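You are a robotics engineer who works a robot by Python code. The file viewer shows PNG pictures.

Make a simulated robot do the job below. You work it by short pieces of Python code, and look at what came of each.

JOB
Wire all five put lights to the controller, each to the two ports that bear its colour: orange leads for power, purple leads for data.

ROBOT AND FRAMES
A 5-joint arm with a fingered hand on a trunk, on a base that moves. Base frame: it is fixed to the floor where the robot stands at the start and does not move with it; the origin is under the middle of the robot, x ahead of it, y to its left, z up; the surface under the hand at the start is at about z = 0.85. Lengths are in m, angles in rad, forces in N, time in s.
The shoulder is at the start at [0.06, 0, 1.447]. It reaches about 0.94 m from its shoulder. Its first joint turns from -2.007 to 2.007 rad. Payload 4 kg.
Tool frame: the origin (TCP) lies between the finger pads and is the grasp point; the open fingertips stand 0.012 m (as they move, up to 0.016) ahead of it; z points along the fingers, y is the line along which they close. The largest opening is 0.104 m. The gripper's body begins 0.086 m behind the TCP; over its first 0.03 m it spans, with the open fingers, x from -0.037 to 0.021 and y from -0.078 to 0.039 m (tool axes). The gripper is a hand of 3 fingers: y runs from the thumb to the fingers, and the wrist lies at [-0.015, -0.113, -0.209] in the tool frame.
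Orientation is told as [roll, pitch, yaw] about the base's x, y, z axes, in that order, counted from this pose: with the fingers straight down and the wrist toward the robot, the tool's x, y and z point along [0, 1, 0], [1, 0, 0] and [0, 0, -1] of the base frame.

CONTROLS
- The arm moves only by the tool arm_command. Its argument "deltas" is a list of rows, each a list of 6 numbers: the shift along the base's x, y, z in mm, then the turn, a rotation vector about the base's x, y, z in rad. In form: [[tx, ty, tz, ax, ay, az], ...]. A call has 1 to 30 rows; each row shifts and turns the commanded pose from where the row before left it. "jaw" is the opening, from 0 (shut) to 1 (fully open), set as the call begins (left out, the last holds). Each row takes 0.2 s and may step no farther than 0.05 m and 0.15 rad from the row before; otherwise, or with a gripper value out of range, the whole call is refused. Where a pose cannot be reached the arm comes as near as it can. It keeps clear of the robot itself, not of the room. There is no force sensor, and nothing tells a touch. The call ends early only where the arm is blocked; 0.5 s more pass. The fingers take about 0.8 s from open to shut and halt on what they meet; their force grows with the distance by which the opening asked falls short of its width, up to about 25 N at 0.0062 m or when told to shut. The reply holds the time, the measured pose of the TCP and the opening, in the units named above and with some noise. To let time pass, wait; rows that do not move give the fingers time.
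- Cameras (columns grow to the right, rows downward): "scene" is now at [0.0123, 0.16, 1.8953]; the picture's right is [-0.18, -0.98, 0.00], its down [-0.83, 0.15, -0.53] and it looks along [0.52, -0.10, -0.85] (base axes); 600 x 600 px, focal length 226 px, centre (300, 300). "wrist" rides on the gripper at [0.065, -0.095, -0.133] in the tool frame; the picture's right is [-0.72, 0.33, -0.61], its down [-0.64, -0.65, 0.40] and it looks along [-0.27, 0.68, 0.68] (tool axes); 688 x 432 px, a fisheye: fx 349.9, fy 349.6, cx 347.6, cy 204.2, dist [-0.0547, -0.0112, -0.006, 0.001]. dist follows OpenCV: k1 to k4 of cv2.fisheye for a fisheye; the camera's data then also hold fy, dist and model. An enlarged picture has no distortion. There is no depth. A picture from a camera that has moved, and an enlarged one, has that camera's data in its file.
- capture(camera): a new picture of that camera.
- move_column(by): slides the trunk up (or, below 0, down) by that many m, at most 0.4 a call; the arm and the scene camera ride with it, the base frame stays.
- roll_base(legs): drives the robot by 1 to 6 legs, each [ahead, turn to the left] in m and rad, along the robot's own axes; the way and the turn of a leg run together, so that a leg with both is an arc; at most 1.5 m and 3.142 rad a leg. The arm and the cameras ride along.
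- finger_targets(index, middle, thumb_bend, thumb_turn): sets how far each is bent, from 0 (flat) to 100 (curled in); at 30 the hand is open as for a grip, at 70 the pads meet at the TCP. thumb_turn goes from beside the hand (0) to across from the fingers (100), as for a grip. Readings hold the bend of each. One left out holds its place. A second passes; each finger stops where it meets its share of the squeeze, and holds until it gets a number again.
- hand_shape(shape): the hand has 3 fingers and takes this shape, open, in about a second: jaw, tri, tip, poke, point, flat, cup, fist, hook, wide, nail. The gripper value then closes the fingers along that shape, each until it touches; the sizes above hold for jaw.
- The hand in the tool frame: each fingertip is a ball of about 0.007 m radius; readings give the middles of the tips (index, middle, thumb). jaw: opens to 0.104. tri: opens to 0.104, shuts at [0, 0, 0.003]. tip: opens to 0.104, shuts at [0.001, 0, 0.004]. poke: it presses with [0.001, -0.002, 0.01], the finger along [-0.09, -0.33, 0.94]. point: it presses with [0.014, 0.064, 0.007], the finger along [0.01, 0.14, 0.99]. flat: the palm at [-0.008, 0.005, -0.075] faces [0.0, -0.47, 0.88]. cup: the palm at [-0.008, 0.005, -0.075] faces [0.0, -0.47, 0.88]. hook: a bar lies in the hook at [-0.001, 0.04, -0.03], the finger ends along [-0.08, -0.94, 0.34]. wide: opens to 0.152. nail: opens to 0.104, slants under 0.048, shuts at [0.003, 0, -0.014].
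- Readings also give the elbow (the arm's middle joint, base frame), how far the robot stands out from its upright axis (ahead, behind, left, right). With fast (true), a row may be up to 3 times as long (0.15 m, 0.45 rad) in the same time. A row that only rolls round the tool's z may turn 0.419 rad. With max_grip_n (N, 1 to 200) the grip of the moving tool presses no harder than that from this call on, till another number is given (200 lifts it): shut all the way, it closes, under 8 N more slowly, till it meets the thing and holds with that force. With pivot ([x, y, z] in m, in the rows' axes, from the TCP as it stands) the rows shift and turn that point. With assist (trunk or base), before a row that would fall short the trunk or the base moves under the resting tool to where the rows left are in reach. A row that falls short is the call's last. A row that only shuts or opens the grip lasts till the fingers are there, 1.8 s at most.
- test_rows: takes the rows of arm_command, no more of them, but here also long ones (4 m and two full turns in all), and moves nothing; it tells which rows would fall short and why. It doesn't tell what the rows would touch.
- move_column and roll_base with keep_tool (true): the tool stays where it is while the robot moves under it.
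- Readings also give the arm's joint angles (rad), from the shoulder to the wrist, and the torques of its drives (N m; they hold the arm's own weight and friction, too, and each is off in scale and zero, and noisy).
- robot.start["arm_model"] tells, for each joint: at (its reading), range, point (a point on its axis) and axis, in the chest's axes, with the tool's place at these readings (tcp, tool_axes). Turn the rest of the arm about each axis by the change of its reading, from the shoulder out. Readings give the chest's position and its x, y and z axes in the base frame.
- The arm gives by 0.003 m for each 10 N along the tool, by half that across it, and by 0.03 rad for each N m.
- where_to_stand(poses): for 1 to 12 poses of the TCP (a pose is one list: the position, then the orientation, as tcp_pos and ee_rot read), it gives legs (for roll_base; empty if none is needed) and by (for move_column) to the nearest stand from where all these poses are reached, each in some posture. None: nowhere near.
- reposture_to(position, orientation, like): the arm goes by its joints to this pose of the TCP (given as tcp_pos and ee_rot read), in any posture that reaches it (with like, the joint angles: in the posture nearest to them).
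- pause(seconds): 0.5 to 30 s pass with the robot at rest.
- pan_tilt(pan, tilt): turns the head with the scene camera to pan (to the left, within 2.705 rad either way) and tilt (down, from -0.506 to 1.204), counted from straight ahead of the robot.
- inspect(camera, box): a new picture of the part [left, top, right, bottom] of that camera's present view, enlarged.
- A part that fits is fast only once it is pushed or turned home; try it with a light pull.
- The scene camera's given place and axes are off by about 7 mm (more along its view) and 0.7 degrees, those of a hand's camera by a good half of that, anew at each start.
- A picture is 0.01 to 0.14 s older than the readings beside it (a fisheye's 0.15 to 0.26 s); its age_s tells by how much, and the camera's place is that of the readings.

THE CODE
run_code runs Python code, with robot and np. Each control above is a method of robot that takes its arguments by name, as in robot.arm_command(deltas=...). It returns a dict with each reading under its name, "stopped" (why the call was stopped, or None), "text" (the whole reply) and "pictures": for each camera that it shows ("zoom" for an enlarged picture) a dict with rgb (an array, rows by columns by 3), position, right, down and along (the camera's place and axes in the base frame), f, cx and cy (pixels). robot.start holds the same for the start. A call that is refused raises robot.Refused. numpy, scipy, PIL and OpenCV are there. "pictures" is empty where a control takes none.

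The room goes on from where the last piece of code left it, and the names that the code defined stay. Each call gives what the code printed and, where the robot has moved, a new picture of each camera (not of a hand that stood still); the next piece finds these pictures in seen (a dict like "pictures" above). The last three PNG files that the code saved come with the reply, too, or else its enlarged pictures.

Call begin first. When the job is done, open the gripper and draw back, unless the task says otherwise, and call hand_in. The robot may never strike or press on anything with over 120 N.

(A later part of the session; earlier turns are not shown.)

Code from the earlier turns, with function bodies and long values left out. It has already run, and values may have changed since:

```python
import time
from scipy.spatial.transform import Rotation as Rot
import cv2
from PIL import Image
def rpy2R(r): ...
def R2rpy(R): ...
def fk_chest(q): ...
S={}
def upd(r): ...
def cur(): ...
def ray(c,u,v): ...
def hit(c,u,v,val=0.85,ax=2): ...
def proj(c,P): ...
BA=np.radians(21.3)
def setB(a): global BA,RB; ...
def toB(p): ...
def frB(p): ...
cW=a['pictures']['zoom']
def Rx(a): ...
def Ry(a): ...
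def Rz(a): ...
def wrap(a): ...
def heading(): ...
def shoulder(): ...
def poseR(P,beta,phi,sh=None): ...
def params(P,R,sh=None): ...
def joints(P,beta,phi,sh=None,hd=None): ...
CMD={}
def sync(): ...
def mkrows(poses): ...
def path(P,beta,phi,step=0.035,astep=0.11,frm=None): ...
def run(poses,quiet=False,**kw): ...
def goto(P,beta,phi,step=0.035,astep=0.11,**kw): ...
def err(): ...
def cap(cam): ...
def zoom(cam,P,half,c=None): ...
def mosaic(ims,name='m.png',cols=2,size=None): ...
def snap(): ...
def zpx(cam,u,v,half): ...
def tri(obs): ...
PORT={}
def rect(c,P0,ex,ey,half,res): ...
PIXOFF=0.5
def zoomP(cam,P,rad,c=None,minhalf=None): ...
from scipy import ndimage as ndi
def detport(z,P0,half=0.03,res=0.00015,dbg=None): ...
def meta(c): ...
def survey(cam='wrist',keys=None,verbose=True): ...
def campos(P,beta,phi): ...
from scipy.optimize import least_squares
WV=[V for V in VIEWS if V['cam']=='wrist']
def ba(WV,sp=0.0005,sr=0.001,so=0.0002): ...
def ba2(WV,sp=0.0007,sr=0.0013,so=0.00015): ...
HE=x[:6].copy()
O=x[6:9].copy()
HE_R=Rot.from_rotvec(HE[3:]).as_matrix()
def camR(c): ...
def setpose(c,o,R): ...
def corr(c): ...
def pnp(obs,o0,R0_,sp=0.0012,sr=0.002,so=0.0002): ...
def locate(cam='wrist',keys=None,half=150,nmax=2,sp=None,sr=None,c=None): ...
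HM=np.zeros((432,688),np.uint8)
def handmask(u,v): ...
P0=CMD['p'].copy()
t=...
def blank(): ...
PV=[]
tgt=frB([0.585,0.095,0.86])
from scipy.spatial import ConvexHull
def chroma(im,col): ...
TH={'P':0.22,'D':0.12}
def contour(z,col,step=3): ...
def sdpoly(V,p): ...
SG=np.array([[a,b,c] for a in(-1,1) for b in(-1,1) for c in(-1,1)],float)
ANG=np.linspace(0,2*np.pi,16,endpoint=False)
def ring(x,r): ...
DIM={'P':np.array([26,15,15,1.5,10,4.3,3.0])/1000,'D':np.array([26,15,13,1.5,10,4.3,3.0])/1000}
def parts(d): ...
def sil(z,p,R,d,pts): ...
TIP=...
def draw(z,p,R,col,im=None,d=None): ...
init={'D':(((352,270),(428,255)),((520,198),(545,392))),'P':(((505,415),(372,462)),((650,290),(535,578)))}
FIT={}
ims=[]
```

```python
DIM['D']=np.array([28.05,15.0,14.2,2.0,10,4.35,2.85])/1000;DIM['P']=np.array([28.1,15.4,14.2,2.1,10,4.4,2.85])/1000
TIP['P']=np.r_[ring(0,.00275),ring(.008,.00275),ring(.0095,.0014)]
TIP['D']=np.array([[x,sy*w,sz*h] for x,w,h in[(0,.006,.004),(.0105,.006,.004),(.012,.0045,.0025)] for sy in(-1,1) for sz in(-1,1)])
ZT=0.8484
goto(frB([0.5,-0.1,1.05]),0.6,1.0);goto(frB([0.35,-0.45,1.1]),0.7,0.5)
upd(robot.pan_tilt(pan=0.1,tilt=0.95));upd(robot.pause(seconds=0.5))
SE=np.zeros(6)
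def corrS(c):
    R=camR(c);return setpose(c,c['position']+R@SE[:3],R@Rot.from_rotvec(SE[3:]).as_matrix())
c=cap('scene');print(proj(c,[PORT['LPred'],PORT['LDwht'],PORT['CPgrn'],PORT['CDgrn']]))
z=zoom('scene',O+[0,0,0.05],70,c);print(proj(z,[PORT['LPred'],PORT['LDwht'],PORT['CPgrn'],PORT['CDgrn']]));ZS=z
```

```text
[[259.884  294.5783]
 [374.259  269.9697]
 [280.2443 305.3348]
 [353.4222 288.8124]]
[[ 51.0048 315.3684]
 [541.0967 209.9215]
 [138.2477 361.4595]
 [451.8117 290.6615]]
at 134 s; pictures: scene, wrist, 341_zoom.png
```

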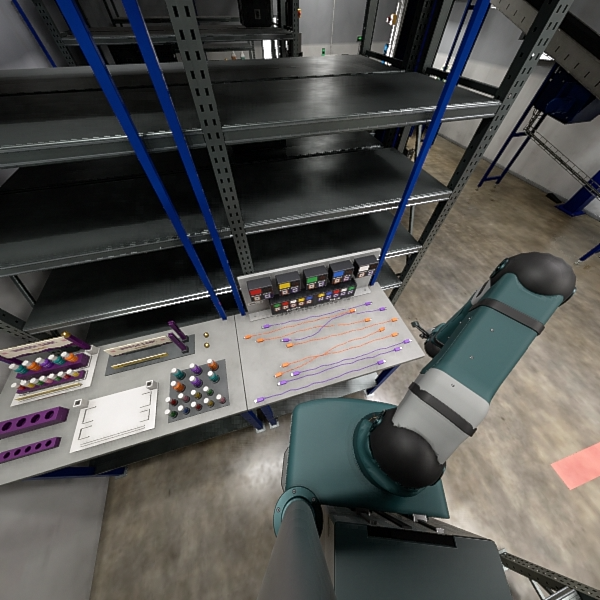

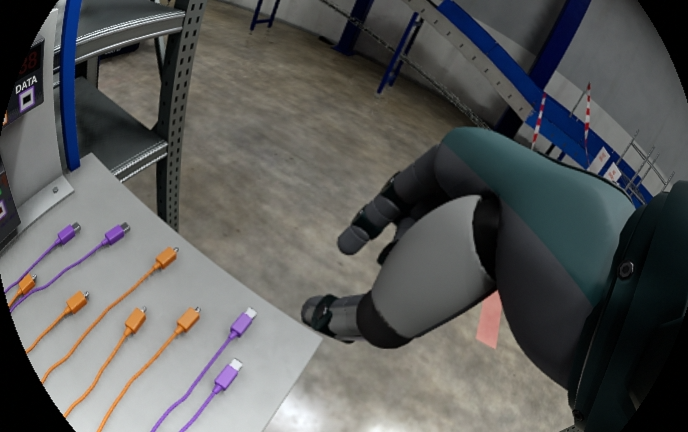

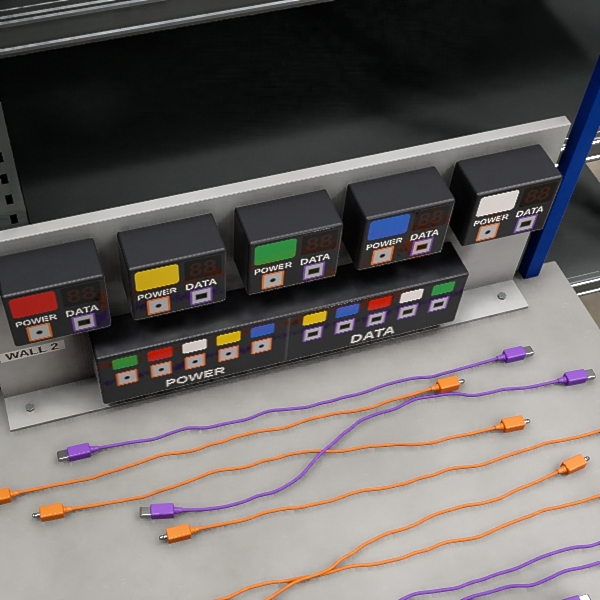

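```python
def center(col):
    x=FIT[col];R=Rot.from_euler('xyz',x[3:6]).as_matrix();return x[:3]-R[:,0]*0.014
man=[(PORT['LPred'],(39,332.5)),(PORT['LDred'],(85,323)),(PORT['LDwht'],(528.5,224)),(PORT['LPwht'],(488.5,232.5)),(PORT['CPgrn'],(127,378)),(PORT['CDgrn'],(440.5,305)),(PORT['LPgrn'],(275.5,279.5)),(PORT['CPblu'],(261,346)),(center('D'),(162,510.5)),(center('P'),(177.5,533.5))]
def fitS(data):
    def f(h):
        global SE;SE=h
        return np.r_[np.concatenate([(proj(corrS(z),P)[0]-uv)/s for z,P,uv,s in data]),h[:3]/0.008,h[3:]/0.012]
    s=least_squares(f,np.zeros(6),x_scale=0.001,loss='soft_l1');f(s.x);print(s.x*1000,np.abs(s.fun).max(),np.sqrt(np.mean(s.fun**2)))
SD=[(ZS,P,np.array(uv)+0.0,0.8) for P,uv in man];fitS(SD)
for ks in (['LPred','LDred','LPyel','LDyel','CPgrn','CPred','CPwht'],['LPblu','LDblu','LPwht','LDwht','CDred','CDwht','CDgrn']):
    z=zoom('scene',np.mean([PORT[k] for k in ks],0),30,corrS(c))
    for k in ks:
        d=detport(corrS(z),PORT[k],half=0.022,res=0.0002)
        if d:SD.append((z,PORT[k],d['uv'],0.5));print(k,toB(d['P']-PORT[k])*1000,d['size'])
fitS(SD)
def ortho(name='o.png',x0=0.29,x1=0.80,y0=-0.56,y1=0.38,res=0.0008,zp=None,cams=None,grid=True,marks=None):
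    zp=ZT+0.007 if zp is None else zp
    c=corrS(cap('scene'))
    ys=np.arange(y1,y0,-res);xs=np.arange(x1,x0,-res)
    P=frB(np.stack(np.broadcast_arrays(xs[:,None],ys[None,:],zp),-1).reshape(-1,3))
    out=np.zeros((len(xs),len(ys),3),np.uint8);mid=len(ys)//2;zs=[]
    for sl in (slice(0,mid),slice(mid,None)):
        Pp=P.reshape(len(xs),len(ys),3)[:,sl];uv=proj(c,Pp[::20,::20].reshape(-1,3));lo=np.clip(uv.min(0)-3,0,598);hi=np.clip(uv.max(0)+5,2,600)
        z=corrS(robot.inspect(camera='scene',box=[int(lo[0]),int(lo[1]),int(hi[0]),int(hi[1])])['pictures']['zoom']);zs.append(z)
        uv=(proj(z,Pp.reshape(-1,3)).reshape(Pp.shape[0],Pp.shape[1],2)-0.5).astype(np.float32)
        out[:,sl]=cv2.remap(z['rgb'],uv[...,0],uv[...,1],cv2.INTER_CUBIC)
    global ORT;ORT=dict(im=out.copy(),x1=x1,y1=y1,res=res,zs=zs)
    if grid:
        for x in np.arange(np.ceil(x0*10)/10,x1,0.1):
            v=int((x1-x)/res);cv2.line(out,(0,v),(12,v),(255,255,0),1);cv2.putText(out,f'{x:.1f}',(14,v+4),0,0.4,(255,255,0),1)
        for y in np.arange(np.ceil(y0*10)/10,y1,0.1):
            u=int((y1-y)/res);cv2.line(out,(u,out.shape[0]-12),(u,out.shape[0]),(255,255,0),1);cv2.putText(out,f'{y:.1f}',(u-12,out.shape[0]-15),0,0.4,(255,255,0),1)
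            for x in np.arange(np.ceil(x0*10)/10,x1,0.1):cv2.drawMarker(out,(u,int((x1-x)/res)),(0,160,160),0,5)
    Image.fromarray(out).save(name)
def opx(u,v):return np.array([ORT['x1']-v*ORT['res'],ORT['y1']-u*ORT['res']])
ortho()
```

```text
[ 3.4413 -6.7472 -1.0308 10.0015  8.4986  5.4406] 2.321160462656806 0.8761713561552734
LPred [ 0.     -0.1412 -0.0969] [20.6 20.8  6.2  6. ]
LDred [-0.      0.1471  0.0435] [21.4 21.8 12.8  9. ]
LPyel [0.     0.3541 0.4037] [20.6 20.6  6.2  6.2]
LDyel [0.     0.6268 0.4288] [21.4 21.8 13.   8.6]
CPgrn [-0.      0.1362 -0.6688] [20.8 20.8  6.   5.8]
CPred [ 0.      0.3256 -0.502 ] [20.6 20.8  5.8  6. ]
CPwht [-0.      0.4522 -0.2826] [20.2 20.8  6.   6. ]
LPblu [0.     1.8229 1.3279] [20.6 20.6  5.8  5.6]
LDblu [0.     2.3103 1.4918] [21.4 22.  12.6  8.8]
LPwht [-0.      2.8918  1.7987] [20.4 20.6  5.8  5.4]
LDwht [0.     3.4883 1.9432] [21.6 22.  12.4  8.4]
CDred [-0.      1.5311  0.5945] [21.2 22.4 12.4  8.4]
CDwht [-0.      1.8721  0.6946] [21.8 22.2 12.4  8. ]
CDgrn [-0.      2.0811  0.9284] [21.6 22.2 12.2  8. ]
[ 2.5983  1.2558 -4.327  16.8835  9.6568  8.7086] 3.4786303744895974 0.8711408688370543
at 134 s; pictures: o.png
```

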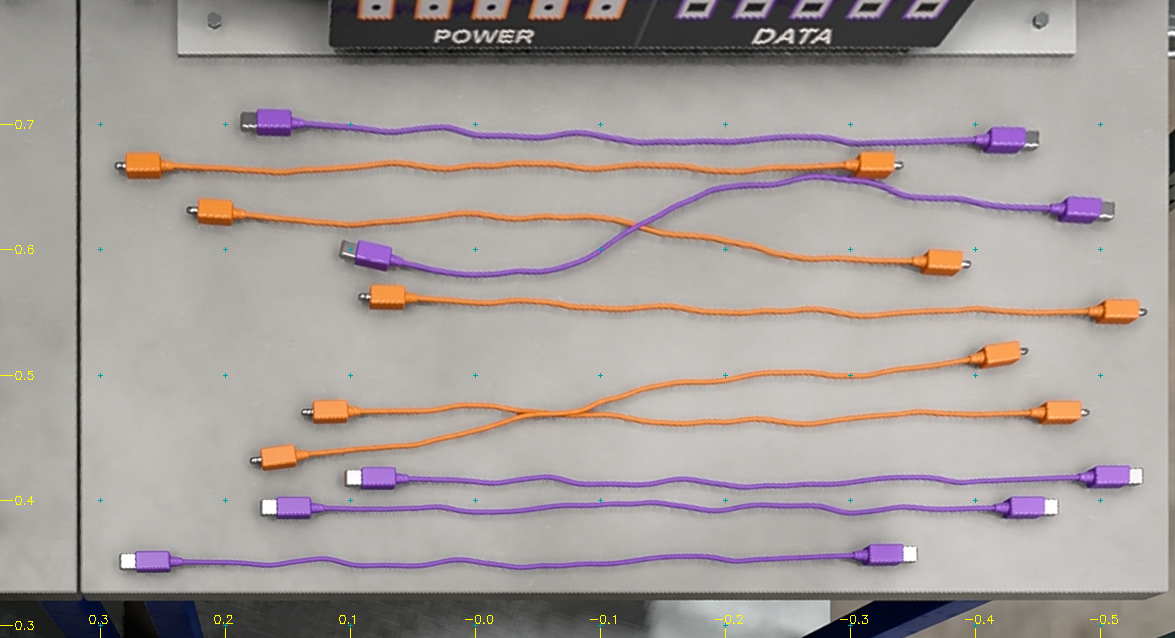

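```python
upd(robot.pan_tilt(pan=0.3,tilt=1.2));upd(robot.pause(seconds=0.5));c=corrS(cap('scene'))
za=corrS(zoom('scene',frB([0.36,0.3,0.1]),40,c));zb=corrS(zoom('scene',frB([0.38,-0.48,0.2]),50,c))
ims=[]
for z in (za,zb):
    im=z['rgb'].copy()
    for X,cl in((0.35,(0,255,0)),(0.40,(255,255,0))):
        for zz in (0,):
            uv=proj(z,frB([[X,-0.9,zz],[X,0.7,zz]]));cv2.line(im,tuple(uv[0].astype(int).tolist()),tuple(uv[1].astype(int).tolist()),cl,1)
    for Y in (0.2,0.3,0.4,-0.4,-0.5):
        uv=proj(z,frB([[0.3,Y,0],[0.45,Y,0]]));cv2.line(im,tuple(uv[0].astype(int).tolist()),tuple(uv[1].astype(int).tolist()),(255,0,0),1)
    ims.append(im)
mosaic(ims)
print([toB(hit(corr(cW),*uv,h)) for uv in[(0,283),(250,190),(528,92)] for h in(0.1,0.2,0.3)])
print([toB(hit(corr(cW),*uv,0)) for uv in[(87,279),(0,311),(495,117),(515,108)]])
```

```text
[array([0.3831, 0.2614, 0.1   ]), array([0.3678, 0.2241, 0.2   ]), array([0.3526, 0.1868, 0.3   ]), array([0.391 , 0.0269, 0.1   ]), array([0.375 , 0.0119, 0.2   ]), array([ 0.359 , -0.0031,  0.3   ]), array([ 0.3935, -0.5808,  0.1   ]), array([ 0.3773, -0.538 ,  0.2   ]), array([ 0.361 , -0.4952,  0.3   ])]
[array([ 0.3525,  0.2309, -0.    ]), array([0.3552, 0.3012, 0.    ]), array([ 0.3646, -0.4837,  0.    ]), array([ 0.3695, -0.5571,  0.    ])]
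at 135 s; pictures: scene, wrist, m.png
```

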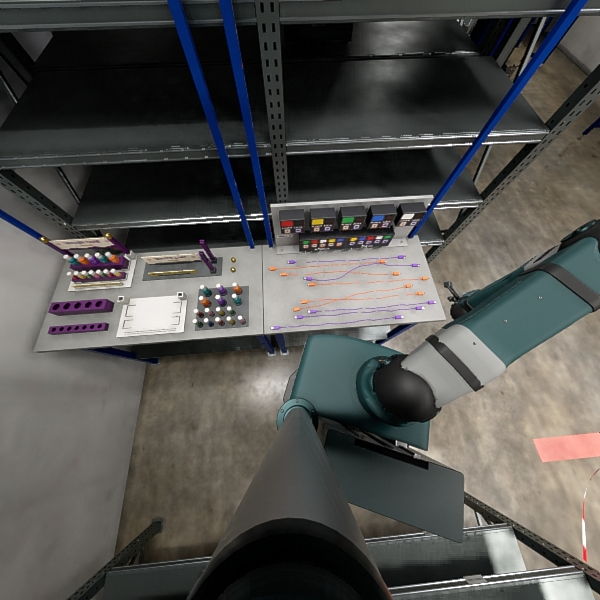

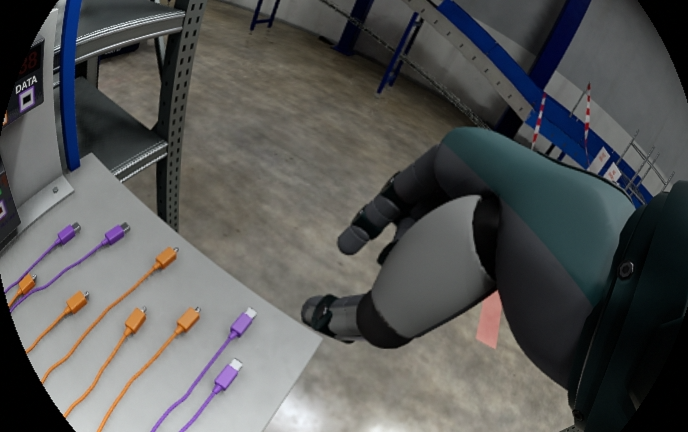

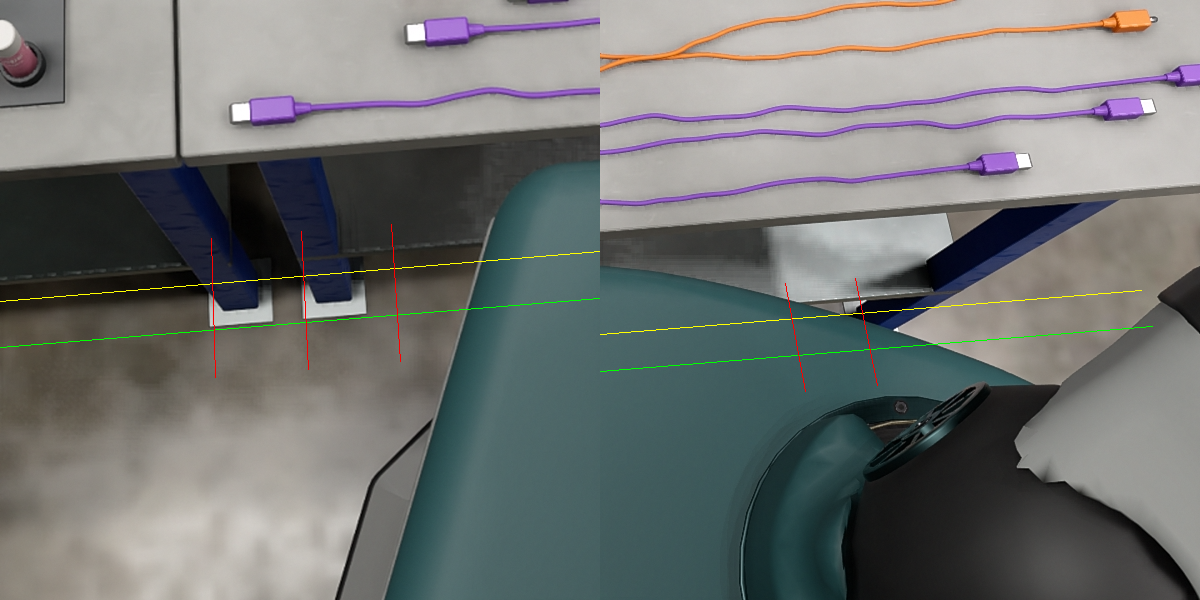

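```python
def chestT():
    return np.array(S['chest position']),np.array(S['chest axes']).T
def baseB():
    p=toB(S['chest position']);return np.array([p[0],p[1],wrap(heading()-BA)])
def ride(fn,**kw):
    p0,R0_=chestT();r=upd(fn(**kw));p1,R1=chestT();D=Rz(np.arctan2(R1[1,0],R1[0,0])-np.arctan2(R0_[1,0],R0_[0,0]))
    CMD['p']=p1+D@(CMD['p']-p0);CMD['R']=D@CMD['R']
    e,_=err()
    if np.linalg.norm(e)>5:print('resync',e);sync()
    bad=[l for l in r['text'].split('\n') if any(w in l for w in('bump','block','stopped','short'))]
    if r['stopped'] or bad:print('!!',r['stopped'],bad);raise RuntimeError('base stopped')
    return r
def adapt(k=0.35):
    p,R=cur();CMD['p']=CMD['p']+k*(p-CMD['p']);CMD['R']=Rot.from_rotvec(k*Rot.from_matrix(R@CMD['R'].T).as_rotvec()).as_matrix()@CMD['R']
def go(PB,beta,phi,**kw):
    r=goto(frB(PB),beta,phi,**kw)
    if r['bad']:raise RuntimeError('arm short')
    adapt();return r
def bp():return params(CMD['p'],CMD['R'])[:2]
def column(z):
    d=z-S['chest position'][2]
    while abs(d)>0.004:
        s=float(np.clip(d,-0.39,0.39));ride(robot.move_column,by=s);d-=s
def turn(psi):
    for _ in range(3):
        d=wrap(psi-baseB()[2])
        if abs(d)<0.012:break
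        ride(robot.roll_base,legs=[[0,float(d)]])
def ahead(d):
    if abs(d)>0.004:ride(robot.roll_base,legs=[[float(d),0]])
LANE=-0.04
def drive(X,Y,psi=0.0):
    """empty hand, arm tucked"""
    b=baseB();assert X<=0.056 and (X<=0.012 or abs(psi)<0.5)
    Xl=min(X,LANE);Yl=Y-(X-Xl)*np.tan(psi) if X>Xl else Y
    if abs(Yl-b[1])>0.012 or b[0]>0.012:
        if b[0]>0.0:ahead((LANE-b[0])/np.cos(b[2]));b=baseB()
    d=np.array([Xl,Yl])-b[:2]
    if abs(d[1])>0.012:
        a=np.arctan2(d[1],d[0]);sg=1
        if abs(wrap(a-b[2]))+abs(wrap(a-psi))>abs(wrap(a+np.pi-b[2]))+abs(wrap(a+np.pi-psi)):a=wrap(a+np.pi);sg=-1
        turn(a);b=baseB();ahead((np.array([Xl,Yl])-b[:2])@[np.cos(b[2]),np.sin(b[2])])
    turn(psi);b=baseB()
    if abs(psi)<1.0:ahead((X-b[0])/np.cos(b[2]))
    print('base',baseB(),S['robot x, y, heading'],S['chest position'])
def tuck(z=1.08):
    b,f=bp();p=CMD['p'].copy()
    if p[2]<z-0.02:go(toB([p[0],p[1],z]),b,f)
    sh=shoulder();d=p[:2]-sh[:2];d/=np.linalg.norm(d)
    go(toB([*(sh[:2]+0.5*d),z]),0.75,float(np.clip(f,-0.8,0.8)))
tuck(1.15)
t=time.time();drive(0.0,-0.32,0.0);print(time.time()-t,S['clock'],err())
```

```text
base [-0.0026 -0.321  -0.0063] [0.1131, -0.3011, 0.366] [0.1133, -0.3004, 1.4475]
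6.47259783744812 149.9 (array([ 0.6763, -0.7469, -1.18  ]), array([-0.0022,  0.0003,  0.0052]))
at 150 s; pictures: scene, wrist
```

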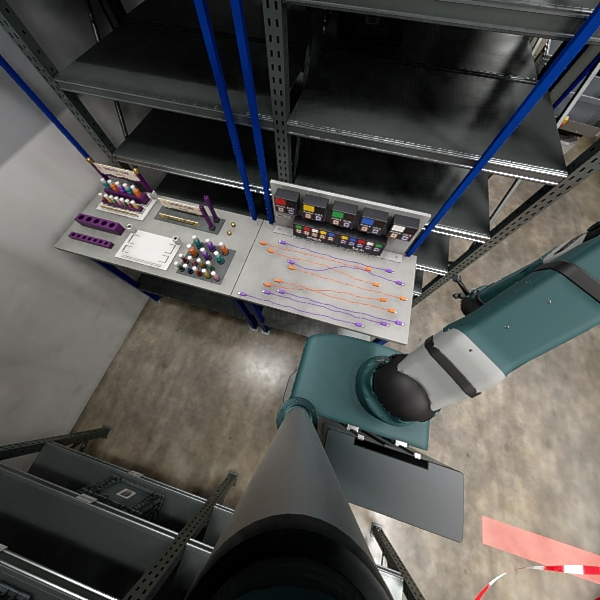

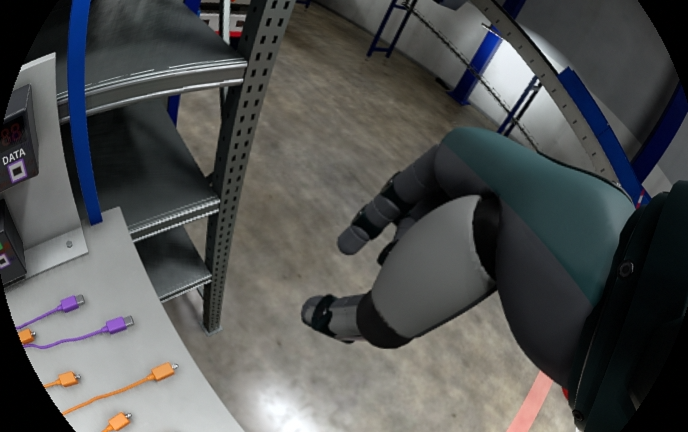

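```python
Rs=[V['tcp'][1].T@V['Rt'] for V in WV[1:]]+[fk_chest(V['q'])[:3,:3].T@V['Rt'] for V in WV[1:]]
R_TC=Rot.from_matrix(Rs).mean().as_matrix();T_TC=np.array([0.0667,-0.0943,-0.1329])
PIN=np.array([0,0,0.0033])
def solve(fn,G,off,b0,f0,sh=None):
    """beta,phi so that fn(R)=0 with tool point off at G"""
    def pose(x):
        P=np.array(G,float)
        for _ in range(6):
            R=poseR(P,x[0],x[1],sh)[0];P=G-R@off
        return P,R
    s=least_squares(lambda x:fn(pose(x)[1]),[b0,f0]);P,R=pose(s.x)
    return P,R,s.x[0],s.x[1],np.abs(s.fun).max()
def graspose(G,yaw,sh=None,tilt=0.0):
    sh_=shoulder() if sh is None else sh
    u=np.array([np.cos(yaw),np.sin(yaw),0]);rad=np.r_[(G-sh_)[:2],0];s=np.cross(u,[0,0,1.])
    if s@rad<0:s=-s
    y=s*np.cos(tilt)-np.array([0,0,np.sin(tilt)])
    side=np.sign(np.cross(rad,u)[2]);f0=side*np.sign(u@rad)*0.7
    P,R,b,f,e=solve(lambda R:R[:,1]-y,G,PIN,0.75,f0,sh)
    ut=R.T@u;return dict(P=P,R=R,b=b,f=f,e=e,theta=np.degrees(np.arctan2(ut[2],abs(ut[0]))),cfg=int(np.sign(ut[0])),q=joints(P,b,f,sh))
def toolcam(z):return setpose(z,T_TC,R_TC)
def fitplug(zs,col,p,R,prior,sched=((4,1.5),(2.5,.6),(1.2,.25),(.5,.1)),excl=None):
    """zs in some frame; prior(p,R)->residuals in sigmas"""
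    C=[contour(z,col)[0] for z in zs];x=np.zeros(6);d=DIM[col];c0=p-R[:,0]*0.014
    if excl is not None:C=[c[~excl(z,c)] for z,c in zip(zs,C)]
    def un(x):
        Rn=Rot.from_rotvec(x[3:]).as_matrix()@R;return c0+x[:3]+Rn[:,0]*0.014,Rn
    for th,fs in sched:
        sel=[c[np.abs(sil(z,*un(x),d,c))<th] for z,c in zip(zs,C)]
        if sum(len(s) for s in sel)<12:return p,R,dict(n=0,med=9)
        def res(x):
            pn,Rn=un(x);r=np.concatenate([sil(z,pn,Rn,d,s) for z,s in zip(zs,sel)])
            r=np.sign(r)*np.sqrt(np.log1p((r/fs)**2))*0.35
            return np.r_[r,prior(pn,Rn)]
        s=least_squares(res,x,x_scale=np.r_[[.001]*3,[.05]*3],max_nfev=40);x=s.x
    pn,Rn=un(x);r=np.concatenate([sil(z,pn,Rn,d,s) for z,s in zip(zs,sel)])
    cov=np.linalg.pinv(s.jac.T@s.jac)
    return pn,Rn,dict(n=int((np.abs(r)<0.2).sum()),med=round(float(np.median(np.abs(r))),3),sd=np.sqrt(np.diag(cov))*1000,cost=s.cost)
def still(t=0.5):upd(robot.pause(seconds=t))
def lookplug(col,cB,yawB):
    """plug lying on the bench; returns centre (base), yaw, picture"""
    still();Pc,Rc=CMD['p'],CMD['R'];c=setpose(cap('wrist'),Pc+Rc@T_TC,Rc@R_TC)
    ctr=frB([cB[0],cB[1],ZT+0.0071]);z=setpose(zoomP('wrist',ctr,0.035,c),c['position'],camR(c))
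    # coarse shift search
    pts=contour(z,col,6)[0];best=None
    for dy in (-0.15,0,0.15):
      R=Rz(yawB+BA+dy)
      for dx in np.arange(-6,6.1,2):
        for dyy in np.arange(-6,6.1,2):
            p=ctr+frB([dx/1000,dyy/1000,0])+R[:,0]*0.014;r=sil(z,p,R,DIM[col],pts);sc=np.exp(-(r/1.0)**2).sum()
            if best is None or sc>best[0]:best=(sc,p,R)
    pr=lambda p,R:np.r_[(p[2]-R[2,0]*0.014-ZT-0.0071)/0.002,R[2,:2]/0.03]
    p,R,i=fitplug([z],col,best[1],best[2],pr,sched=((2.5,.8),(1.2,.25),(.5,.1)))
    ctr=p-R[:,0]*0.014;yaw=np.arctan2(R[1,0],R[0,0])
    print('plug',toB(ctr),'yaw',round(np.degrees(wrap(yaw-BA)),1),'tilt',np.degrees(R[2,:2]).round(1),i)
    return ctr,yaw,draw(z,p,R,col),R
def hover(cB,yawB,h=0.045,back=0.003,zt=None):
    u=np.array([np.cos(yawB),np.sin(yawB),0]);G=frB(np.array([cB[0],cB[1],ZT+0.0085])-back*u)
    g=graspose(G,yawB+BA);print({k:np.round(v,3) if v is not None else None for k,v in g.items() if k not in'PR'})
    assert g['q'] is not None and g['q'][3]>0.45 and g['e']<1e-3
    gh=graspose(G+[0,0,h],yawB+BA)
    p=toB(CMD['p']);top=max(ZT+0.13,gh['P'][2]) if zt is None else zt
    if np.linalg.norm(p[:2]-toB(gh['P'])[:2])>0.03:
        if p[2]<top-0.01:go([p[0],p[1],top],*bp())
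        go([*toB(gh['P'])[:2],top],gh['b'],gh['f'])
    go(toB(gh['P']),gh['b'],gh['f'])
    return g
go([0.55,-0.2,1.2],0.6,0.5);column(1.12);print(baseB(),shoulder(),err())
upd(robot.arm_command(deltas=[[0]*6],jaw=0.27))
g=hover([0.667,0.266],np.radians(90));print(err(),S['fingertips'],S['gripper_width'])
ctr,yaw,im,_=lookplug('P',[0.667,0.266],np.radians(90));Image.fromarray(im).save('v.png')
```

```text
[-0.0026 -0.3214 -0.0063] [ 0.1695 -0.2794  1.1219] (array([ 3.558,  0.921, -3.085]), array([-0.0009, -0.0021, -0.0011]))
{'b': np.float64(0.645), 'f': np.float64(0.968), 'e': np.float64(0.0), 'theta': np.float64(41.164), 'cfg': np.int64(1), 'q': array([-0.724,  1.337,  0.   ,  0.796,  0.   ,  0.083,  0.968])}
(array([0.2066, 0.3772, 0.0102]), array([ 0.0004,  0.0006, -0.0004])) [[-0.0003, 0.0211, 0.0042], [-0.0094, -0.0044, -0.0465], [-0.0003, -0.0222, 0.003]] 0.0272
plug [0.661  0.26   0.8555] yaw 81.4 tilt [0. 0.] {'n': 0, 'med': 9}
at 164 s; pictures: scene, wrist, v.png
```

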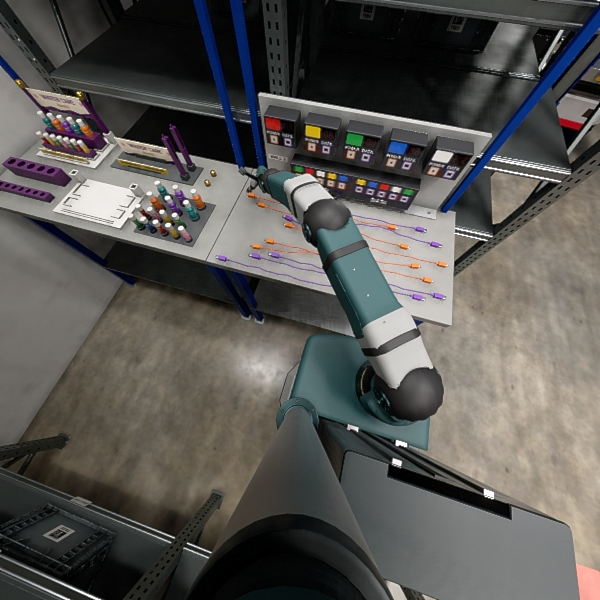

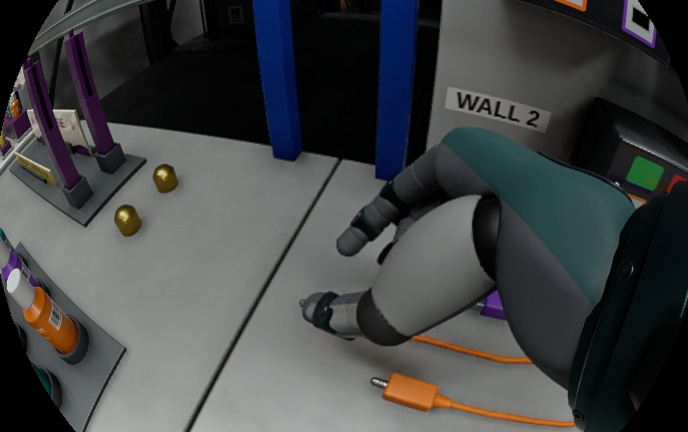

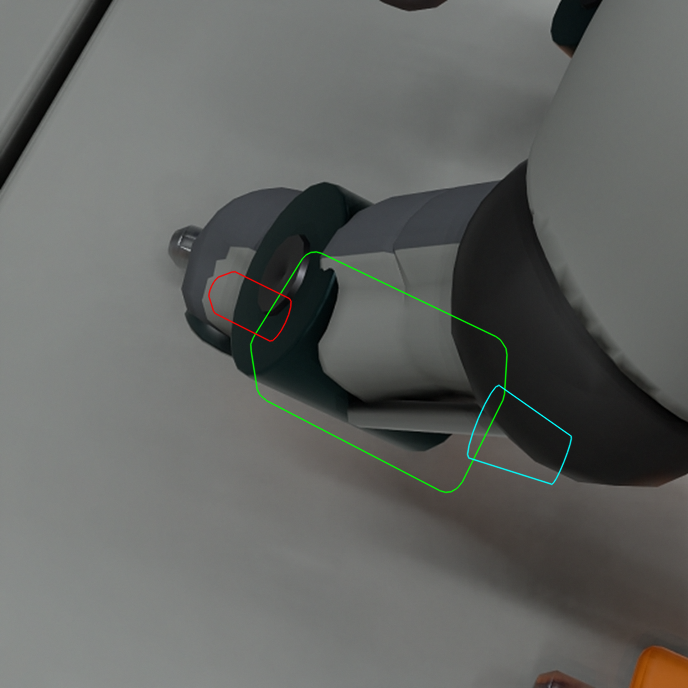

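```python
def hover(cB,yawB,h=0.04,back=0.003,zt=None):
    u=np.array([np.cos(yawB),np.sin(yawB),0]);G=frB(np.array([cB[0],cB[1],ZT+0.0085])-back*u)
    g=graspose(G,yawB+BA);print({k:np.round(v,3) if v is not None else None for k,v in g.items() if k not in'PR'})
    assert g['q'] is not None and g['q'][3]>0.45 and g['e']<1e-3
    off=g['R']@(np.array([0.0667,-0.0943,-0.136])*0.12+np.array([0,0,-0.035]));off[2]=max(off[2],0.035)
    Ph=g['P']+off
    p=toB(CMD['p']);top=max(ZT+0.13,Ph[2]) if zt is None else zt
    if np.linalg.norm(p[:2]-toB(Ph)[:2])>0.06:
        if p[2]<top-0.01:go([p[0],p[1],top],*bp())
        go([*toB(Ph)[:2],top],g['b'],g['f'])
    go(toB(Ph),g['b'],g['f'])
    return g
g=hover([0.667,0.266],np.radians(90));print(err(),S['fingertips'],S['gripper_width'])
ctr,yaw,im,_=lookplug('P',[0.667,0.266],np.radians(90));Image.fromarray(im).save('v.png')
```

```text
{'b': np.float64(0.645), 'f': np.float64(0.968), 'e': np.float64(0.0), 'theta': np.float64(41.153), 'cfg': np.int64(1), 'q': array([-0.724,  1.336,  0.   ,  0.797,  0.   ,  0.082,  0.968])}
(array([-0.0335,  0.3716, -2.3358]), array([ 0.0018, -0.0007,  0.0006])) [[-0.0003, 0.0211, 0.0042], [-0.0094, -0.0044, -0.0465], [-0.0003, -0.0222, 0.003]] 0.0272
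plug [0.6689 0.2684 0.8543] yaw 89.9 tilt [-0.6 -1.5] {'n': 202, 'med': 0.028, 'sd': array([ 0.2124,  0.3218,  0.5353, 15.5187, 15.2048,  8.6866]), 'cost': np.float64(3.0416606667556025)}
at 165 s; pictures: scene, wrist, v.png
```

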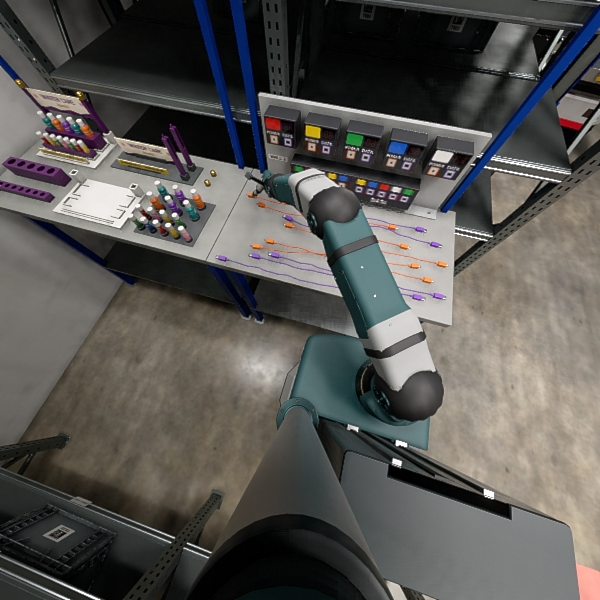

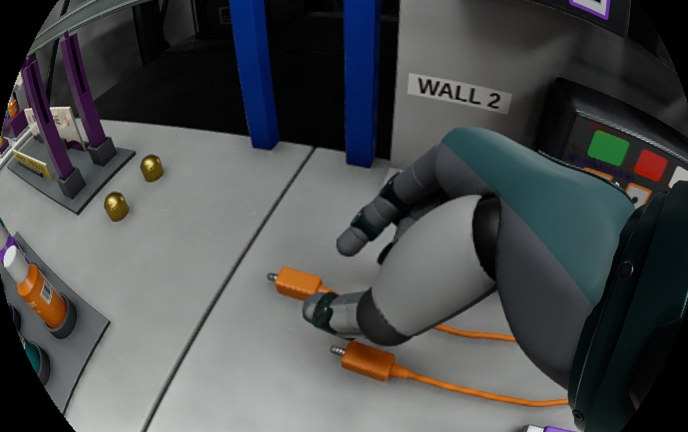

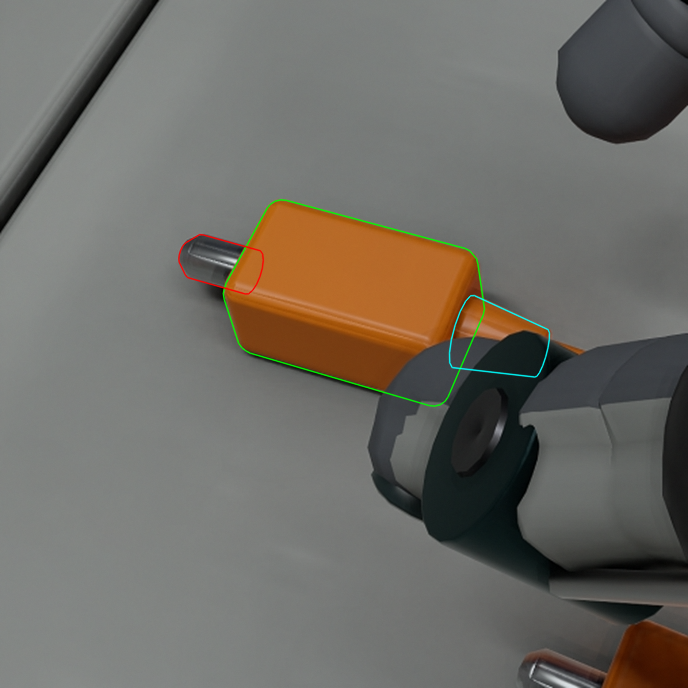

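```python
def descend(ctr,yaw,back=0.003,dz=0.0015,side=0.0):
    u=np.array([np.cos(yaw),np.sin(yaw),0]);G=ctr-back*u+[0,0,dz];G[2]=np.clip(G[2],ZT+0.0065,ZT+0.011)
    g=graspose(G,yaw);G=G+side*g['R'][:,1]+0.0004*g['R'][:,1];g=graspose(G,yaw)
    goto(g['P']+[0,0,0.025],g['b'],g['f'],step=0.02);goto(g['P']+[0,0,0.006],g['b'],g['f'],step=0.008);goto(g['P'],g['b'],g['f'],step=0.003);still()
    g['pt']=g['R'].T@(ctr+0.014*u-g['P']);g['Rt']=g['R'].T@Rz(yaw);return g
def handzoom(half=52,at=(0,0,0.008)):
    c=toolcam(cap('wrist'));return toolcam(zoom('wrist',np.array(at),half,c))
g=descend(ctr,yaw);print(err(),S['fingertips'])
z=handzoom();im=draw(z,g['pt'],g['Rt'],'P')
def tips(z,im):
    for t in S['fingertips']:
        u,v=proj(z,np.array(t))[0];r=z['f']*0.007/((np.array(t)-z['position'])@z['along']);cv2.circle(im,(int(u),int(v)),int(r),(255,0,255),1,cv2.LINE_AA)
    return im
Image.fromarray(tips(z,im)).save('v.png')
```

```text
(array([ 0.2764, -0.713 ,  4.6753]), array([ 0.0015, -0.002 , -0.0006])) [[-0.0003, 0.0211, 0.0042], [-0.0094, -0.0044, -0.0465], [0.0009, -0.0212, 0.003]]
at 168 s; pictures: scene, wrist, v.png
```

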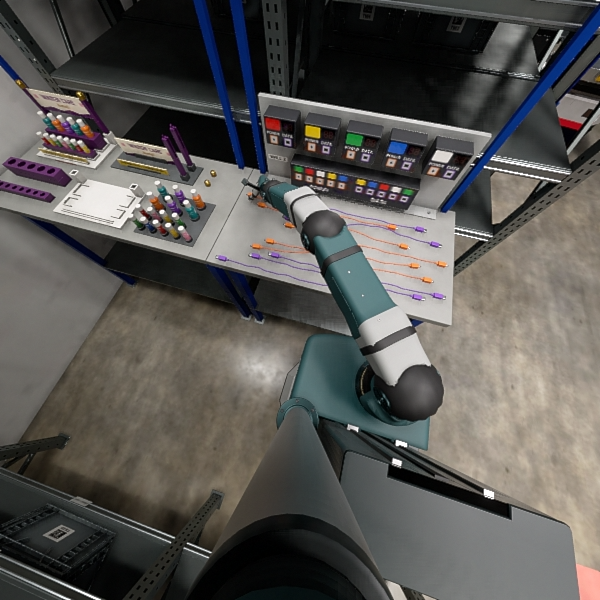

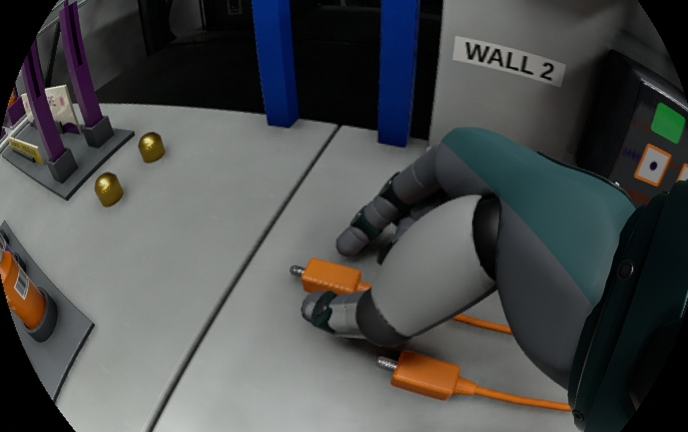

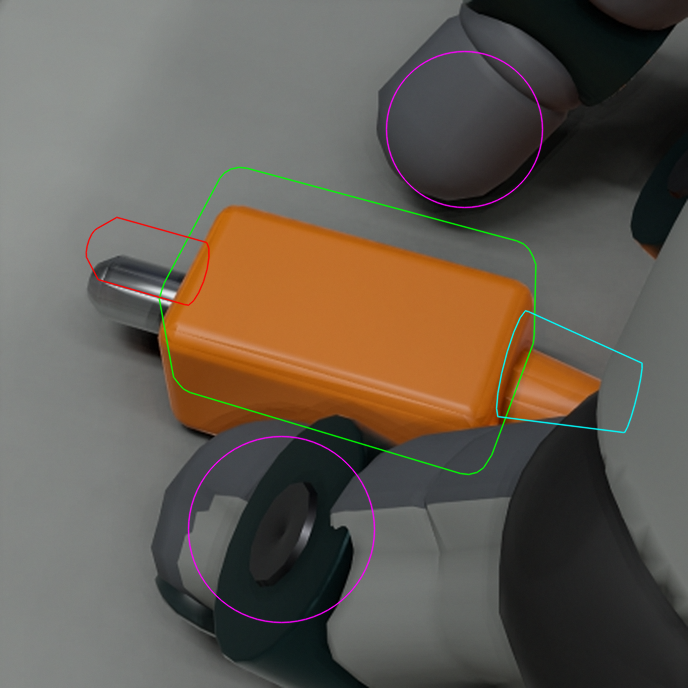

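```python
print(S['joint torques'],S['chest position'])
def plugtool(z,col,pt,Rt,sp=0.004,sr=0.15,**kw):
    pr=lambda p,R:np.r_[(p-pt)/sp,Rot.from_matrix(R@Rt.T).as_rotvec()/sr]
    return fitplug([z],col,pt,Rt,pr,**kw)
for dz in (0,0.004,0.008,0.012,0.016,0.012,0.008,0.005,0.002):
    goto(g['P']+[0,0,dz],g['b'],g['f'],step=0.004);still()
    z=handzoom();p0=g['pt']-g['R'].T@[0,0,dz+0.002];p,R,i=plugtool(z,'P',p0,g['Rt'])
    print(dz,err()[0],toB(g['R']@(p-g['pt']))*1000,i['n'],S['joint torques'],S['chest position'][2],S['fingertips'][2])
blank()
```

```text
[-1.19, -18.66, 0.09, -3.88, -0.1, 0.2, -0.21] [0.1139, -0.2991, 1.1228]
0 [ 0.4418 -0.5624  4.7753] [-1.722  -0.7567 -3.5495] 229 [-1.01, -18.09, 0.01, -3.42, -0.13, 0.34, -0.27] 1.1228 [0.0009, -0.0212, 0.003]
0.004 [-0.6416 -0.0368  0.6753] [-1.0279 -0.9622 -5.0383] 241 [-0.1, -22.41, -0.05, -4.94, -0.14, -0.49, -0.12] 1.1228 [-0.0028, -0.0216, 0.0029]
0.008 [ 1.5696 -0.1405 -1.0247] [-1.9276 -0.4427 -7.5386] 222 [-0.37, -24.93, -0.03, -7.22, -0.07, -1.0, -0.01] 1.1228 [0.0004, -0.0219, 0.0032]
0.012 [ 0.6496 -0.8571 -0.0247] [ -1.5373  -0.6582 -11.7653] 203 [-0.6, -24.35, -0.34, -6.98, -0.1, -0.99, -0.03] 1.1228 [0.0004, -0.0219, 0.0032]
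0.016 [ 1.2453 -0.98   -0.0247] [ -1.8829  -0.4276 -15.9876] 179 [-0.62, -23.91, 0.25, -6.96, -0.03, -1.02, 0.01] 1.1228 [0.0004, -0.0219, 0.0032]
0.012 [ 0.7937 -0.484  -0.7247] [ -1.4531  -0.4619 -11.7652] 204 [-0.28, -24.8, -0.04, -6.8, -0.14, -1.05, 0.03] 1.1228 [0.0004, -0.0219, 0.0032]
0.008 [ 1.3045  0.2835 -0.3247] [-1.8965 -0.763  -7.664 ] 218 [-0.6, -24.56, 0.38, -7.04, -0.13, -1.02, -0.03] 1.1228 [0.0004, -0.0219, 0.0032]
0.005 [ 1.5251 -1.0881  0.4753] [-2.3076 -0.0725 -4.6347] 234 [-0.72, -24.73, 0.14, -6.65, -0.09, -1.05, -0.03] 1.1228 [0.0004, -0.0219, 0.0032]
0.002 [ 0.5138 -0.3759  1.8753] [-1.7306 -0.1291 -3.4466] 232 [-0.97, -22.05, 0.26, -5.39, -0.09, -0.59, -0.07] 1.1228 [0.0018, -0.022, 0.003]
at 179 s; pictures: scene, wrist, x.png
```

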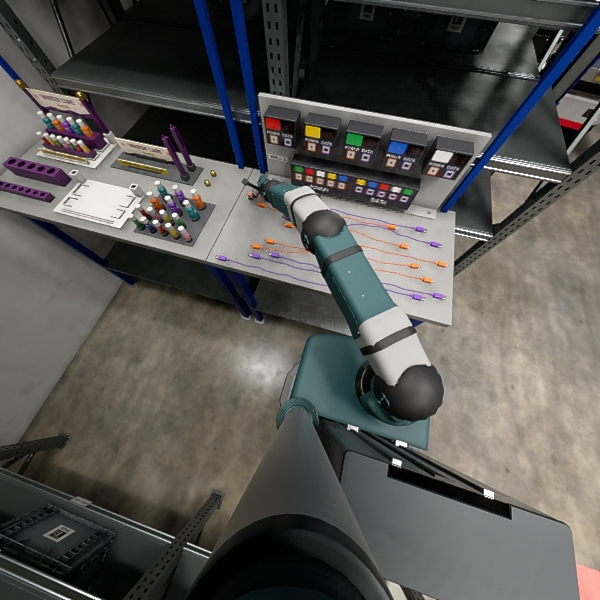

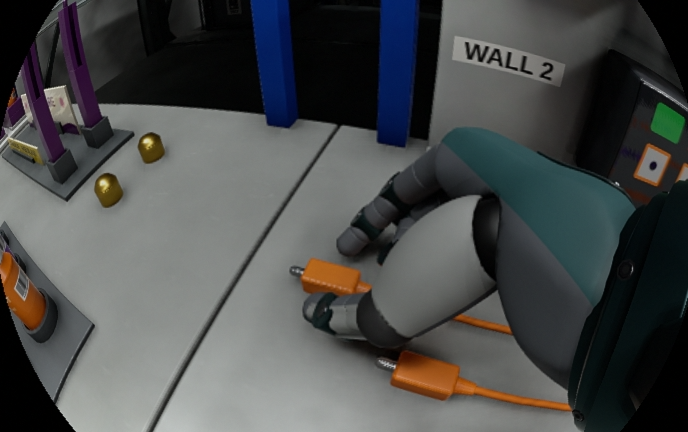

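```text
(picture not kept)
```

```python
goto(g['P']+[0,0,0.0045],g['b'],g['f'],step=0.004);still()
upd(robot.pan_tilt(pan=0.6,tilt=0.75));still()
c=corrS(cap('scene'));z=corrS(zoom('scene',g['P'],16,c))
p,R=CMD['p'],CMD['R'];im=z['rgb'].copy()
for t in S['fingertips']:
    P=p+R@np.array(t);u,v=proj(z,P)[0];r=z['f']*0.007/((P-z['position'])@z['along']);cv2.circle(im,(int(u),int(v)),int(r),(255,0,255),1,cv2.LINE_AA)
im=draw(z,ctr+0.014*Rz(yaw)[:,0],Rz(yaw),'P',im)
z2=handzoom(70,(0,-0.02,-0.01))
mosaic([im,tips(z2,z2['rgb'].copy())])
```

```text
at 182 s; pictures: scene, wrist, m.png
```

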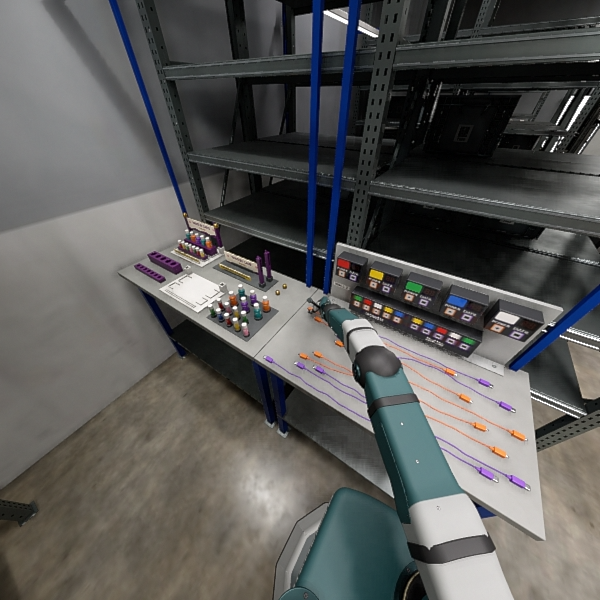

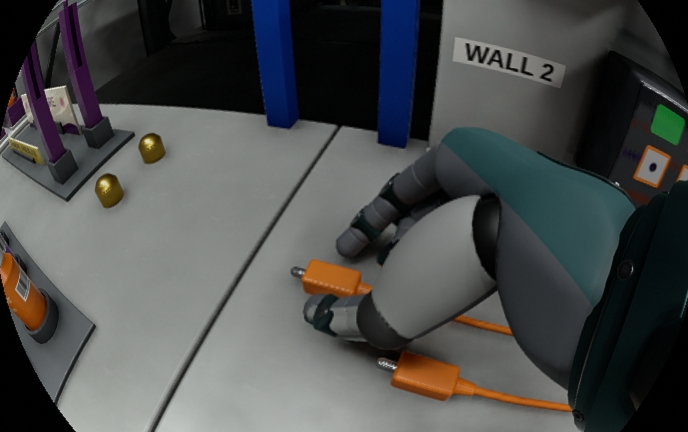

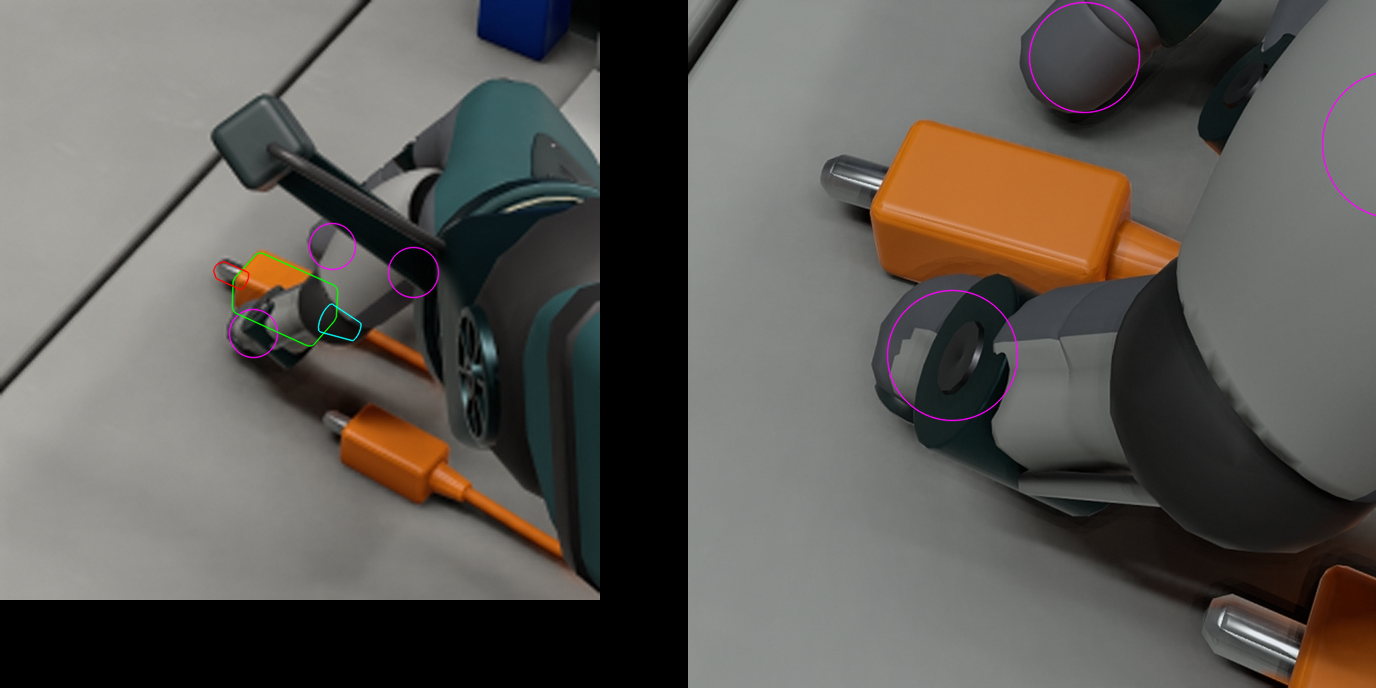

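```python
goto(g['P']+[0,0,0.0035]-0.001*g['R'][:,1],g['b'],g['f'],step=0.004)
r=upd(robot.arm_command(deltas=[[0]*6],jaw=0.0));still();print(r['gripper_width'],S['fingertips'],S['joint torques'],err())
z=handzoom();p,R,i=plugtool(z,'P',g['pt']-g['R'].T@[0,0,0.0035],g['Rt']);print(p*1000,i);im1=tips(z,draw(z,p,R,'P'))
goto(g['P']+[0,0,0.05],g['b'],g['f'],step=0.008);still();print(S['gripper_width'],S['fingertips'],S['joint torques'],err())
z=handzoom();p,R,i=plugtool(z,'P',p,R);print(p*1000,i);im2=tips(z,draw(z,p,R,'P'))
def rep(p,R):
    mid=(np.array(S['fingertips'][0])+S['fingertips'][2])/2
    u=R[:,0];print('held: theta',round(np.degrees(np.arctan2(u[2],abs(u[0]))),1),'skew',round(np.degrees(np.arcsin(u[1])),1),'roll',round(np.degrees(np.arcsin(R[1,2])),1),'pinch in plug frame',R.T@(mid-p)*1000)
rep(p,R);mosaic([im1,im2])
```

```text
0.0087 [[0.0014, 0.0109, 0.0039], [-0.0093, -0.0032, -0.0529], [0.0006, -0.0138, 0.0023]] [-0.84, -23.19, -0.16, -6.47, -0.08, -0.85, -0.04] (array([ 0.2928, -0.7627, -0.4247]), array([-0.0005,  0.    , -0.0031]))
[ 9.2024  0.2293 17.6832] {'n': 206, 'med': 0.025, 'sd': array([ 0.1776,  0.3157,  0.4545, 18.2417, 14.4981, 17.1979]), 'cost': np.float64(4.729979048120836)}
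0.0094 [[0.0014, 0.0109, 0.0039], [-0.008, -0.0019, -0.0593], [0.0006, -0.0138, 0.0023]] [-0.82, -24.54, 0.23, -6.88, -0.09, -1.13, 0.03] (array([ 0.9506, -1.1878, -0.5247]), array([-0.0005, -0.001 , -0.0022]))
[ 8.9391  0.9754 18.7293] {'n': 197, 'med': 0.035, 'sd': array([ 0.2268,  0.4268,  0.6248, 18.6499, 14.2934, 18.7556]), 'cost': np.float64(6.500697678571608)}
held: theta 41.9 skew -1.4 roll 0.0 pinch in plug frame [-16.2812   2.8245   6.3348]
at 187 s; pictures: scene, wrist, m.png
```

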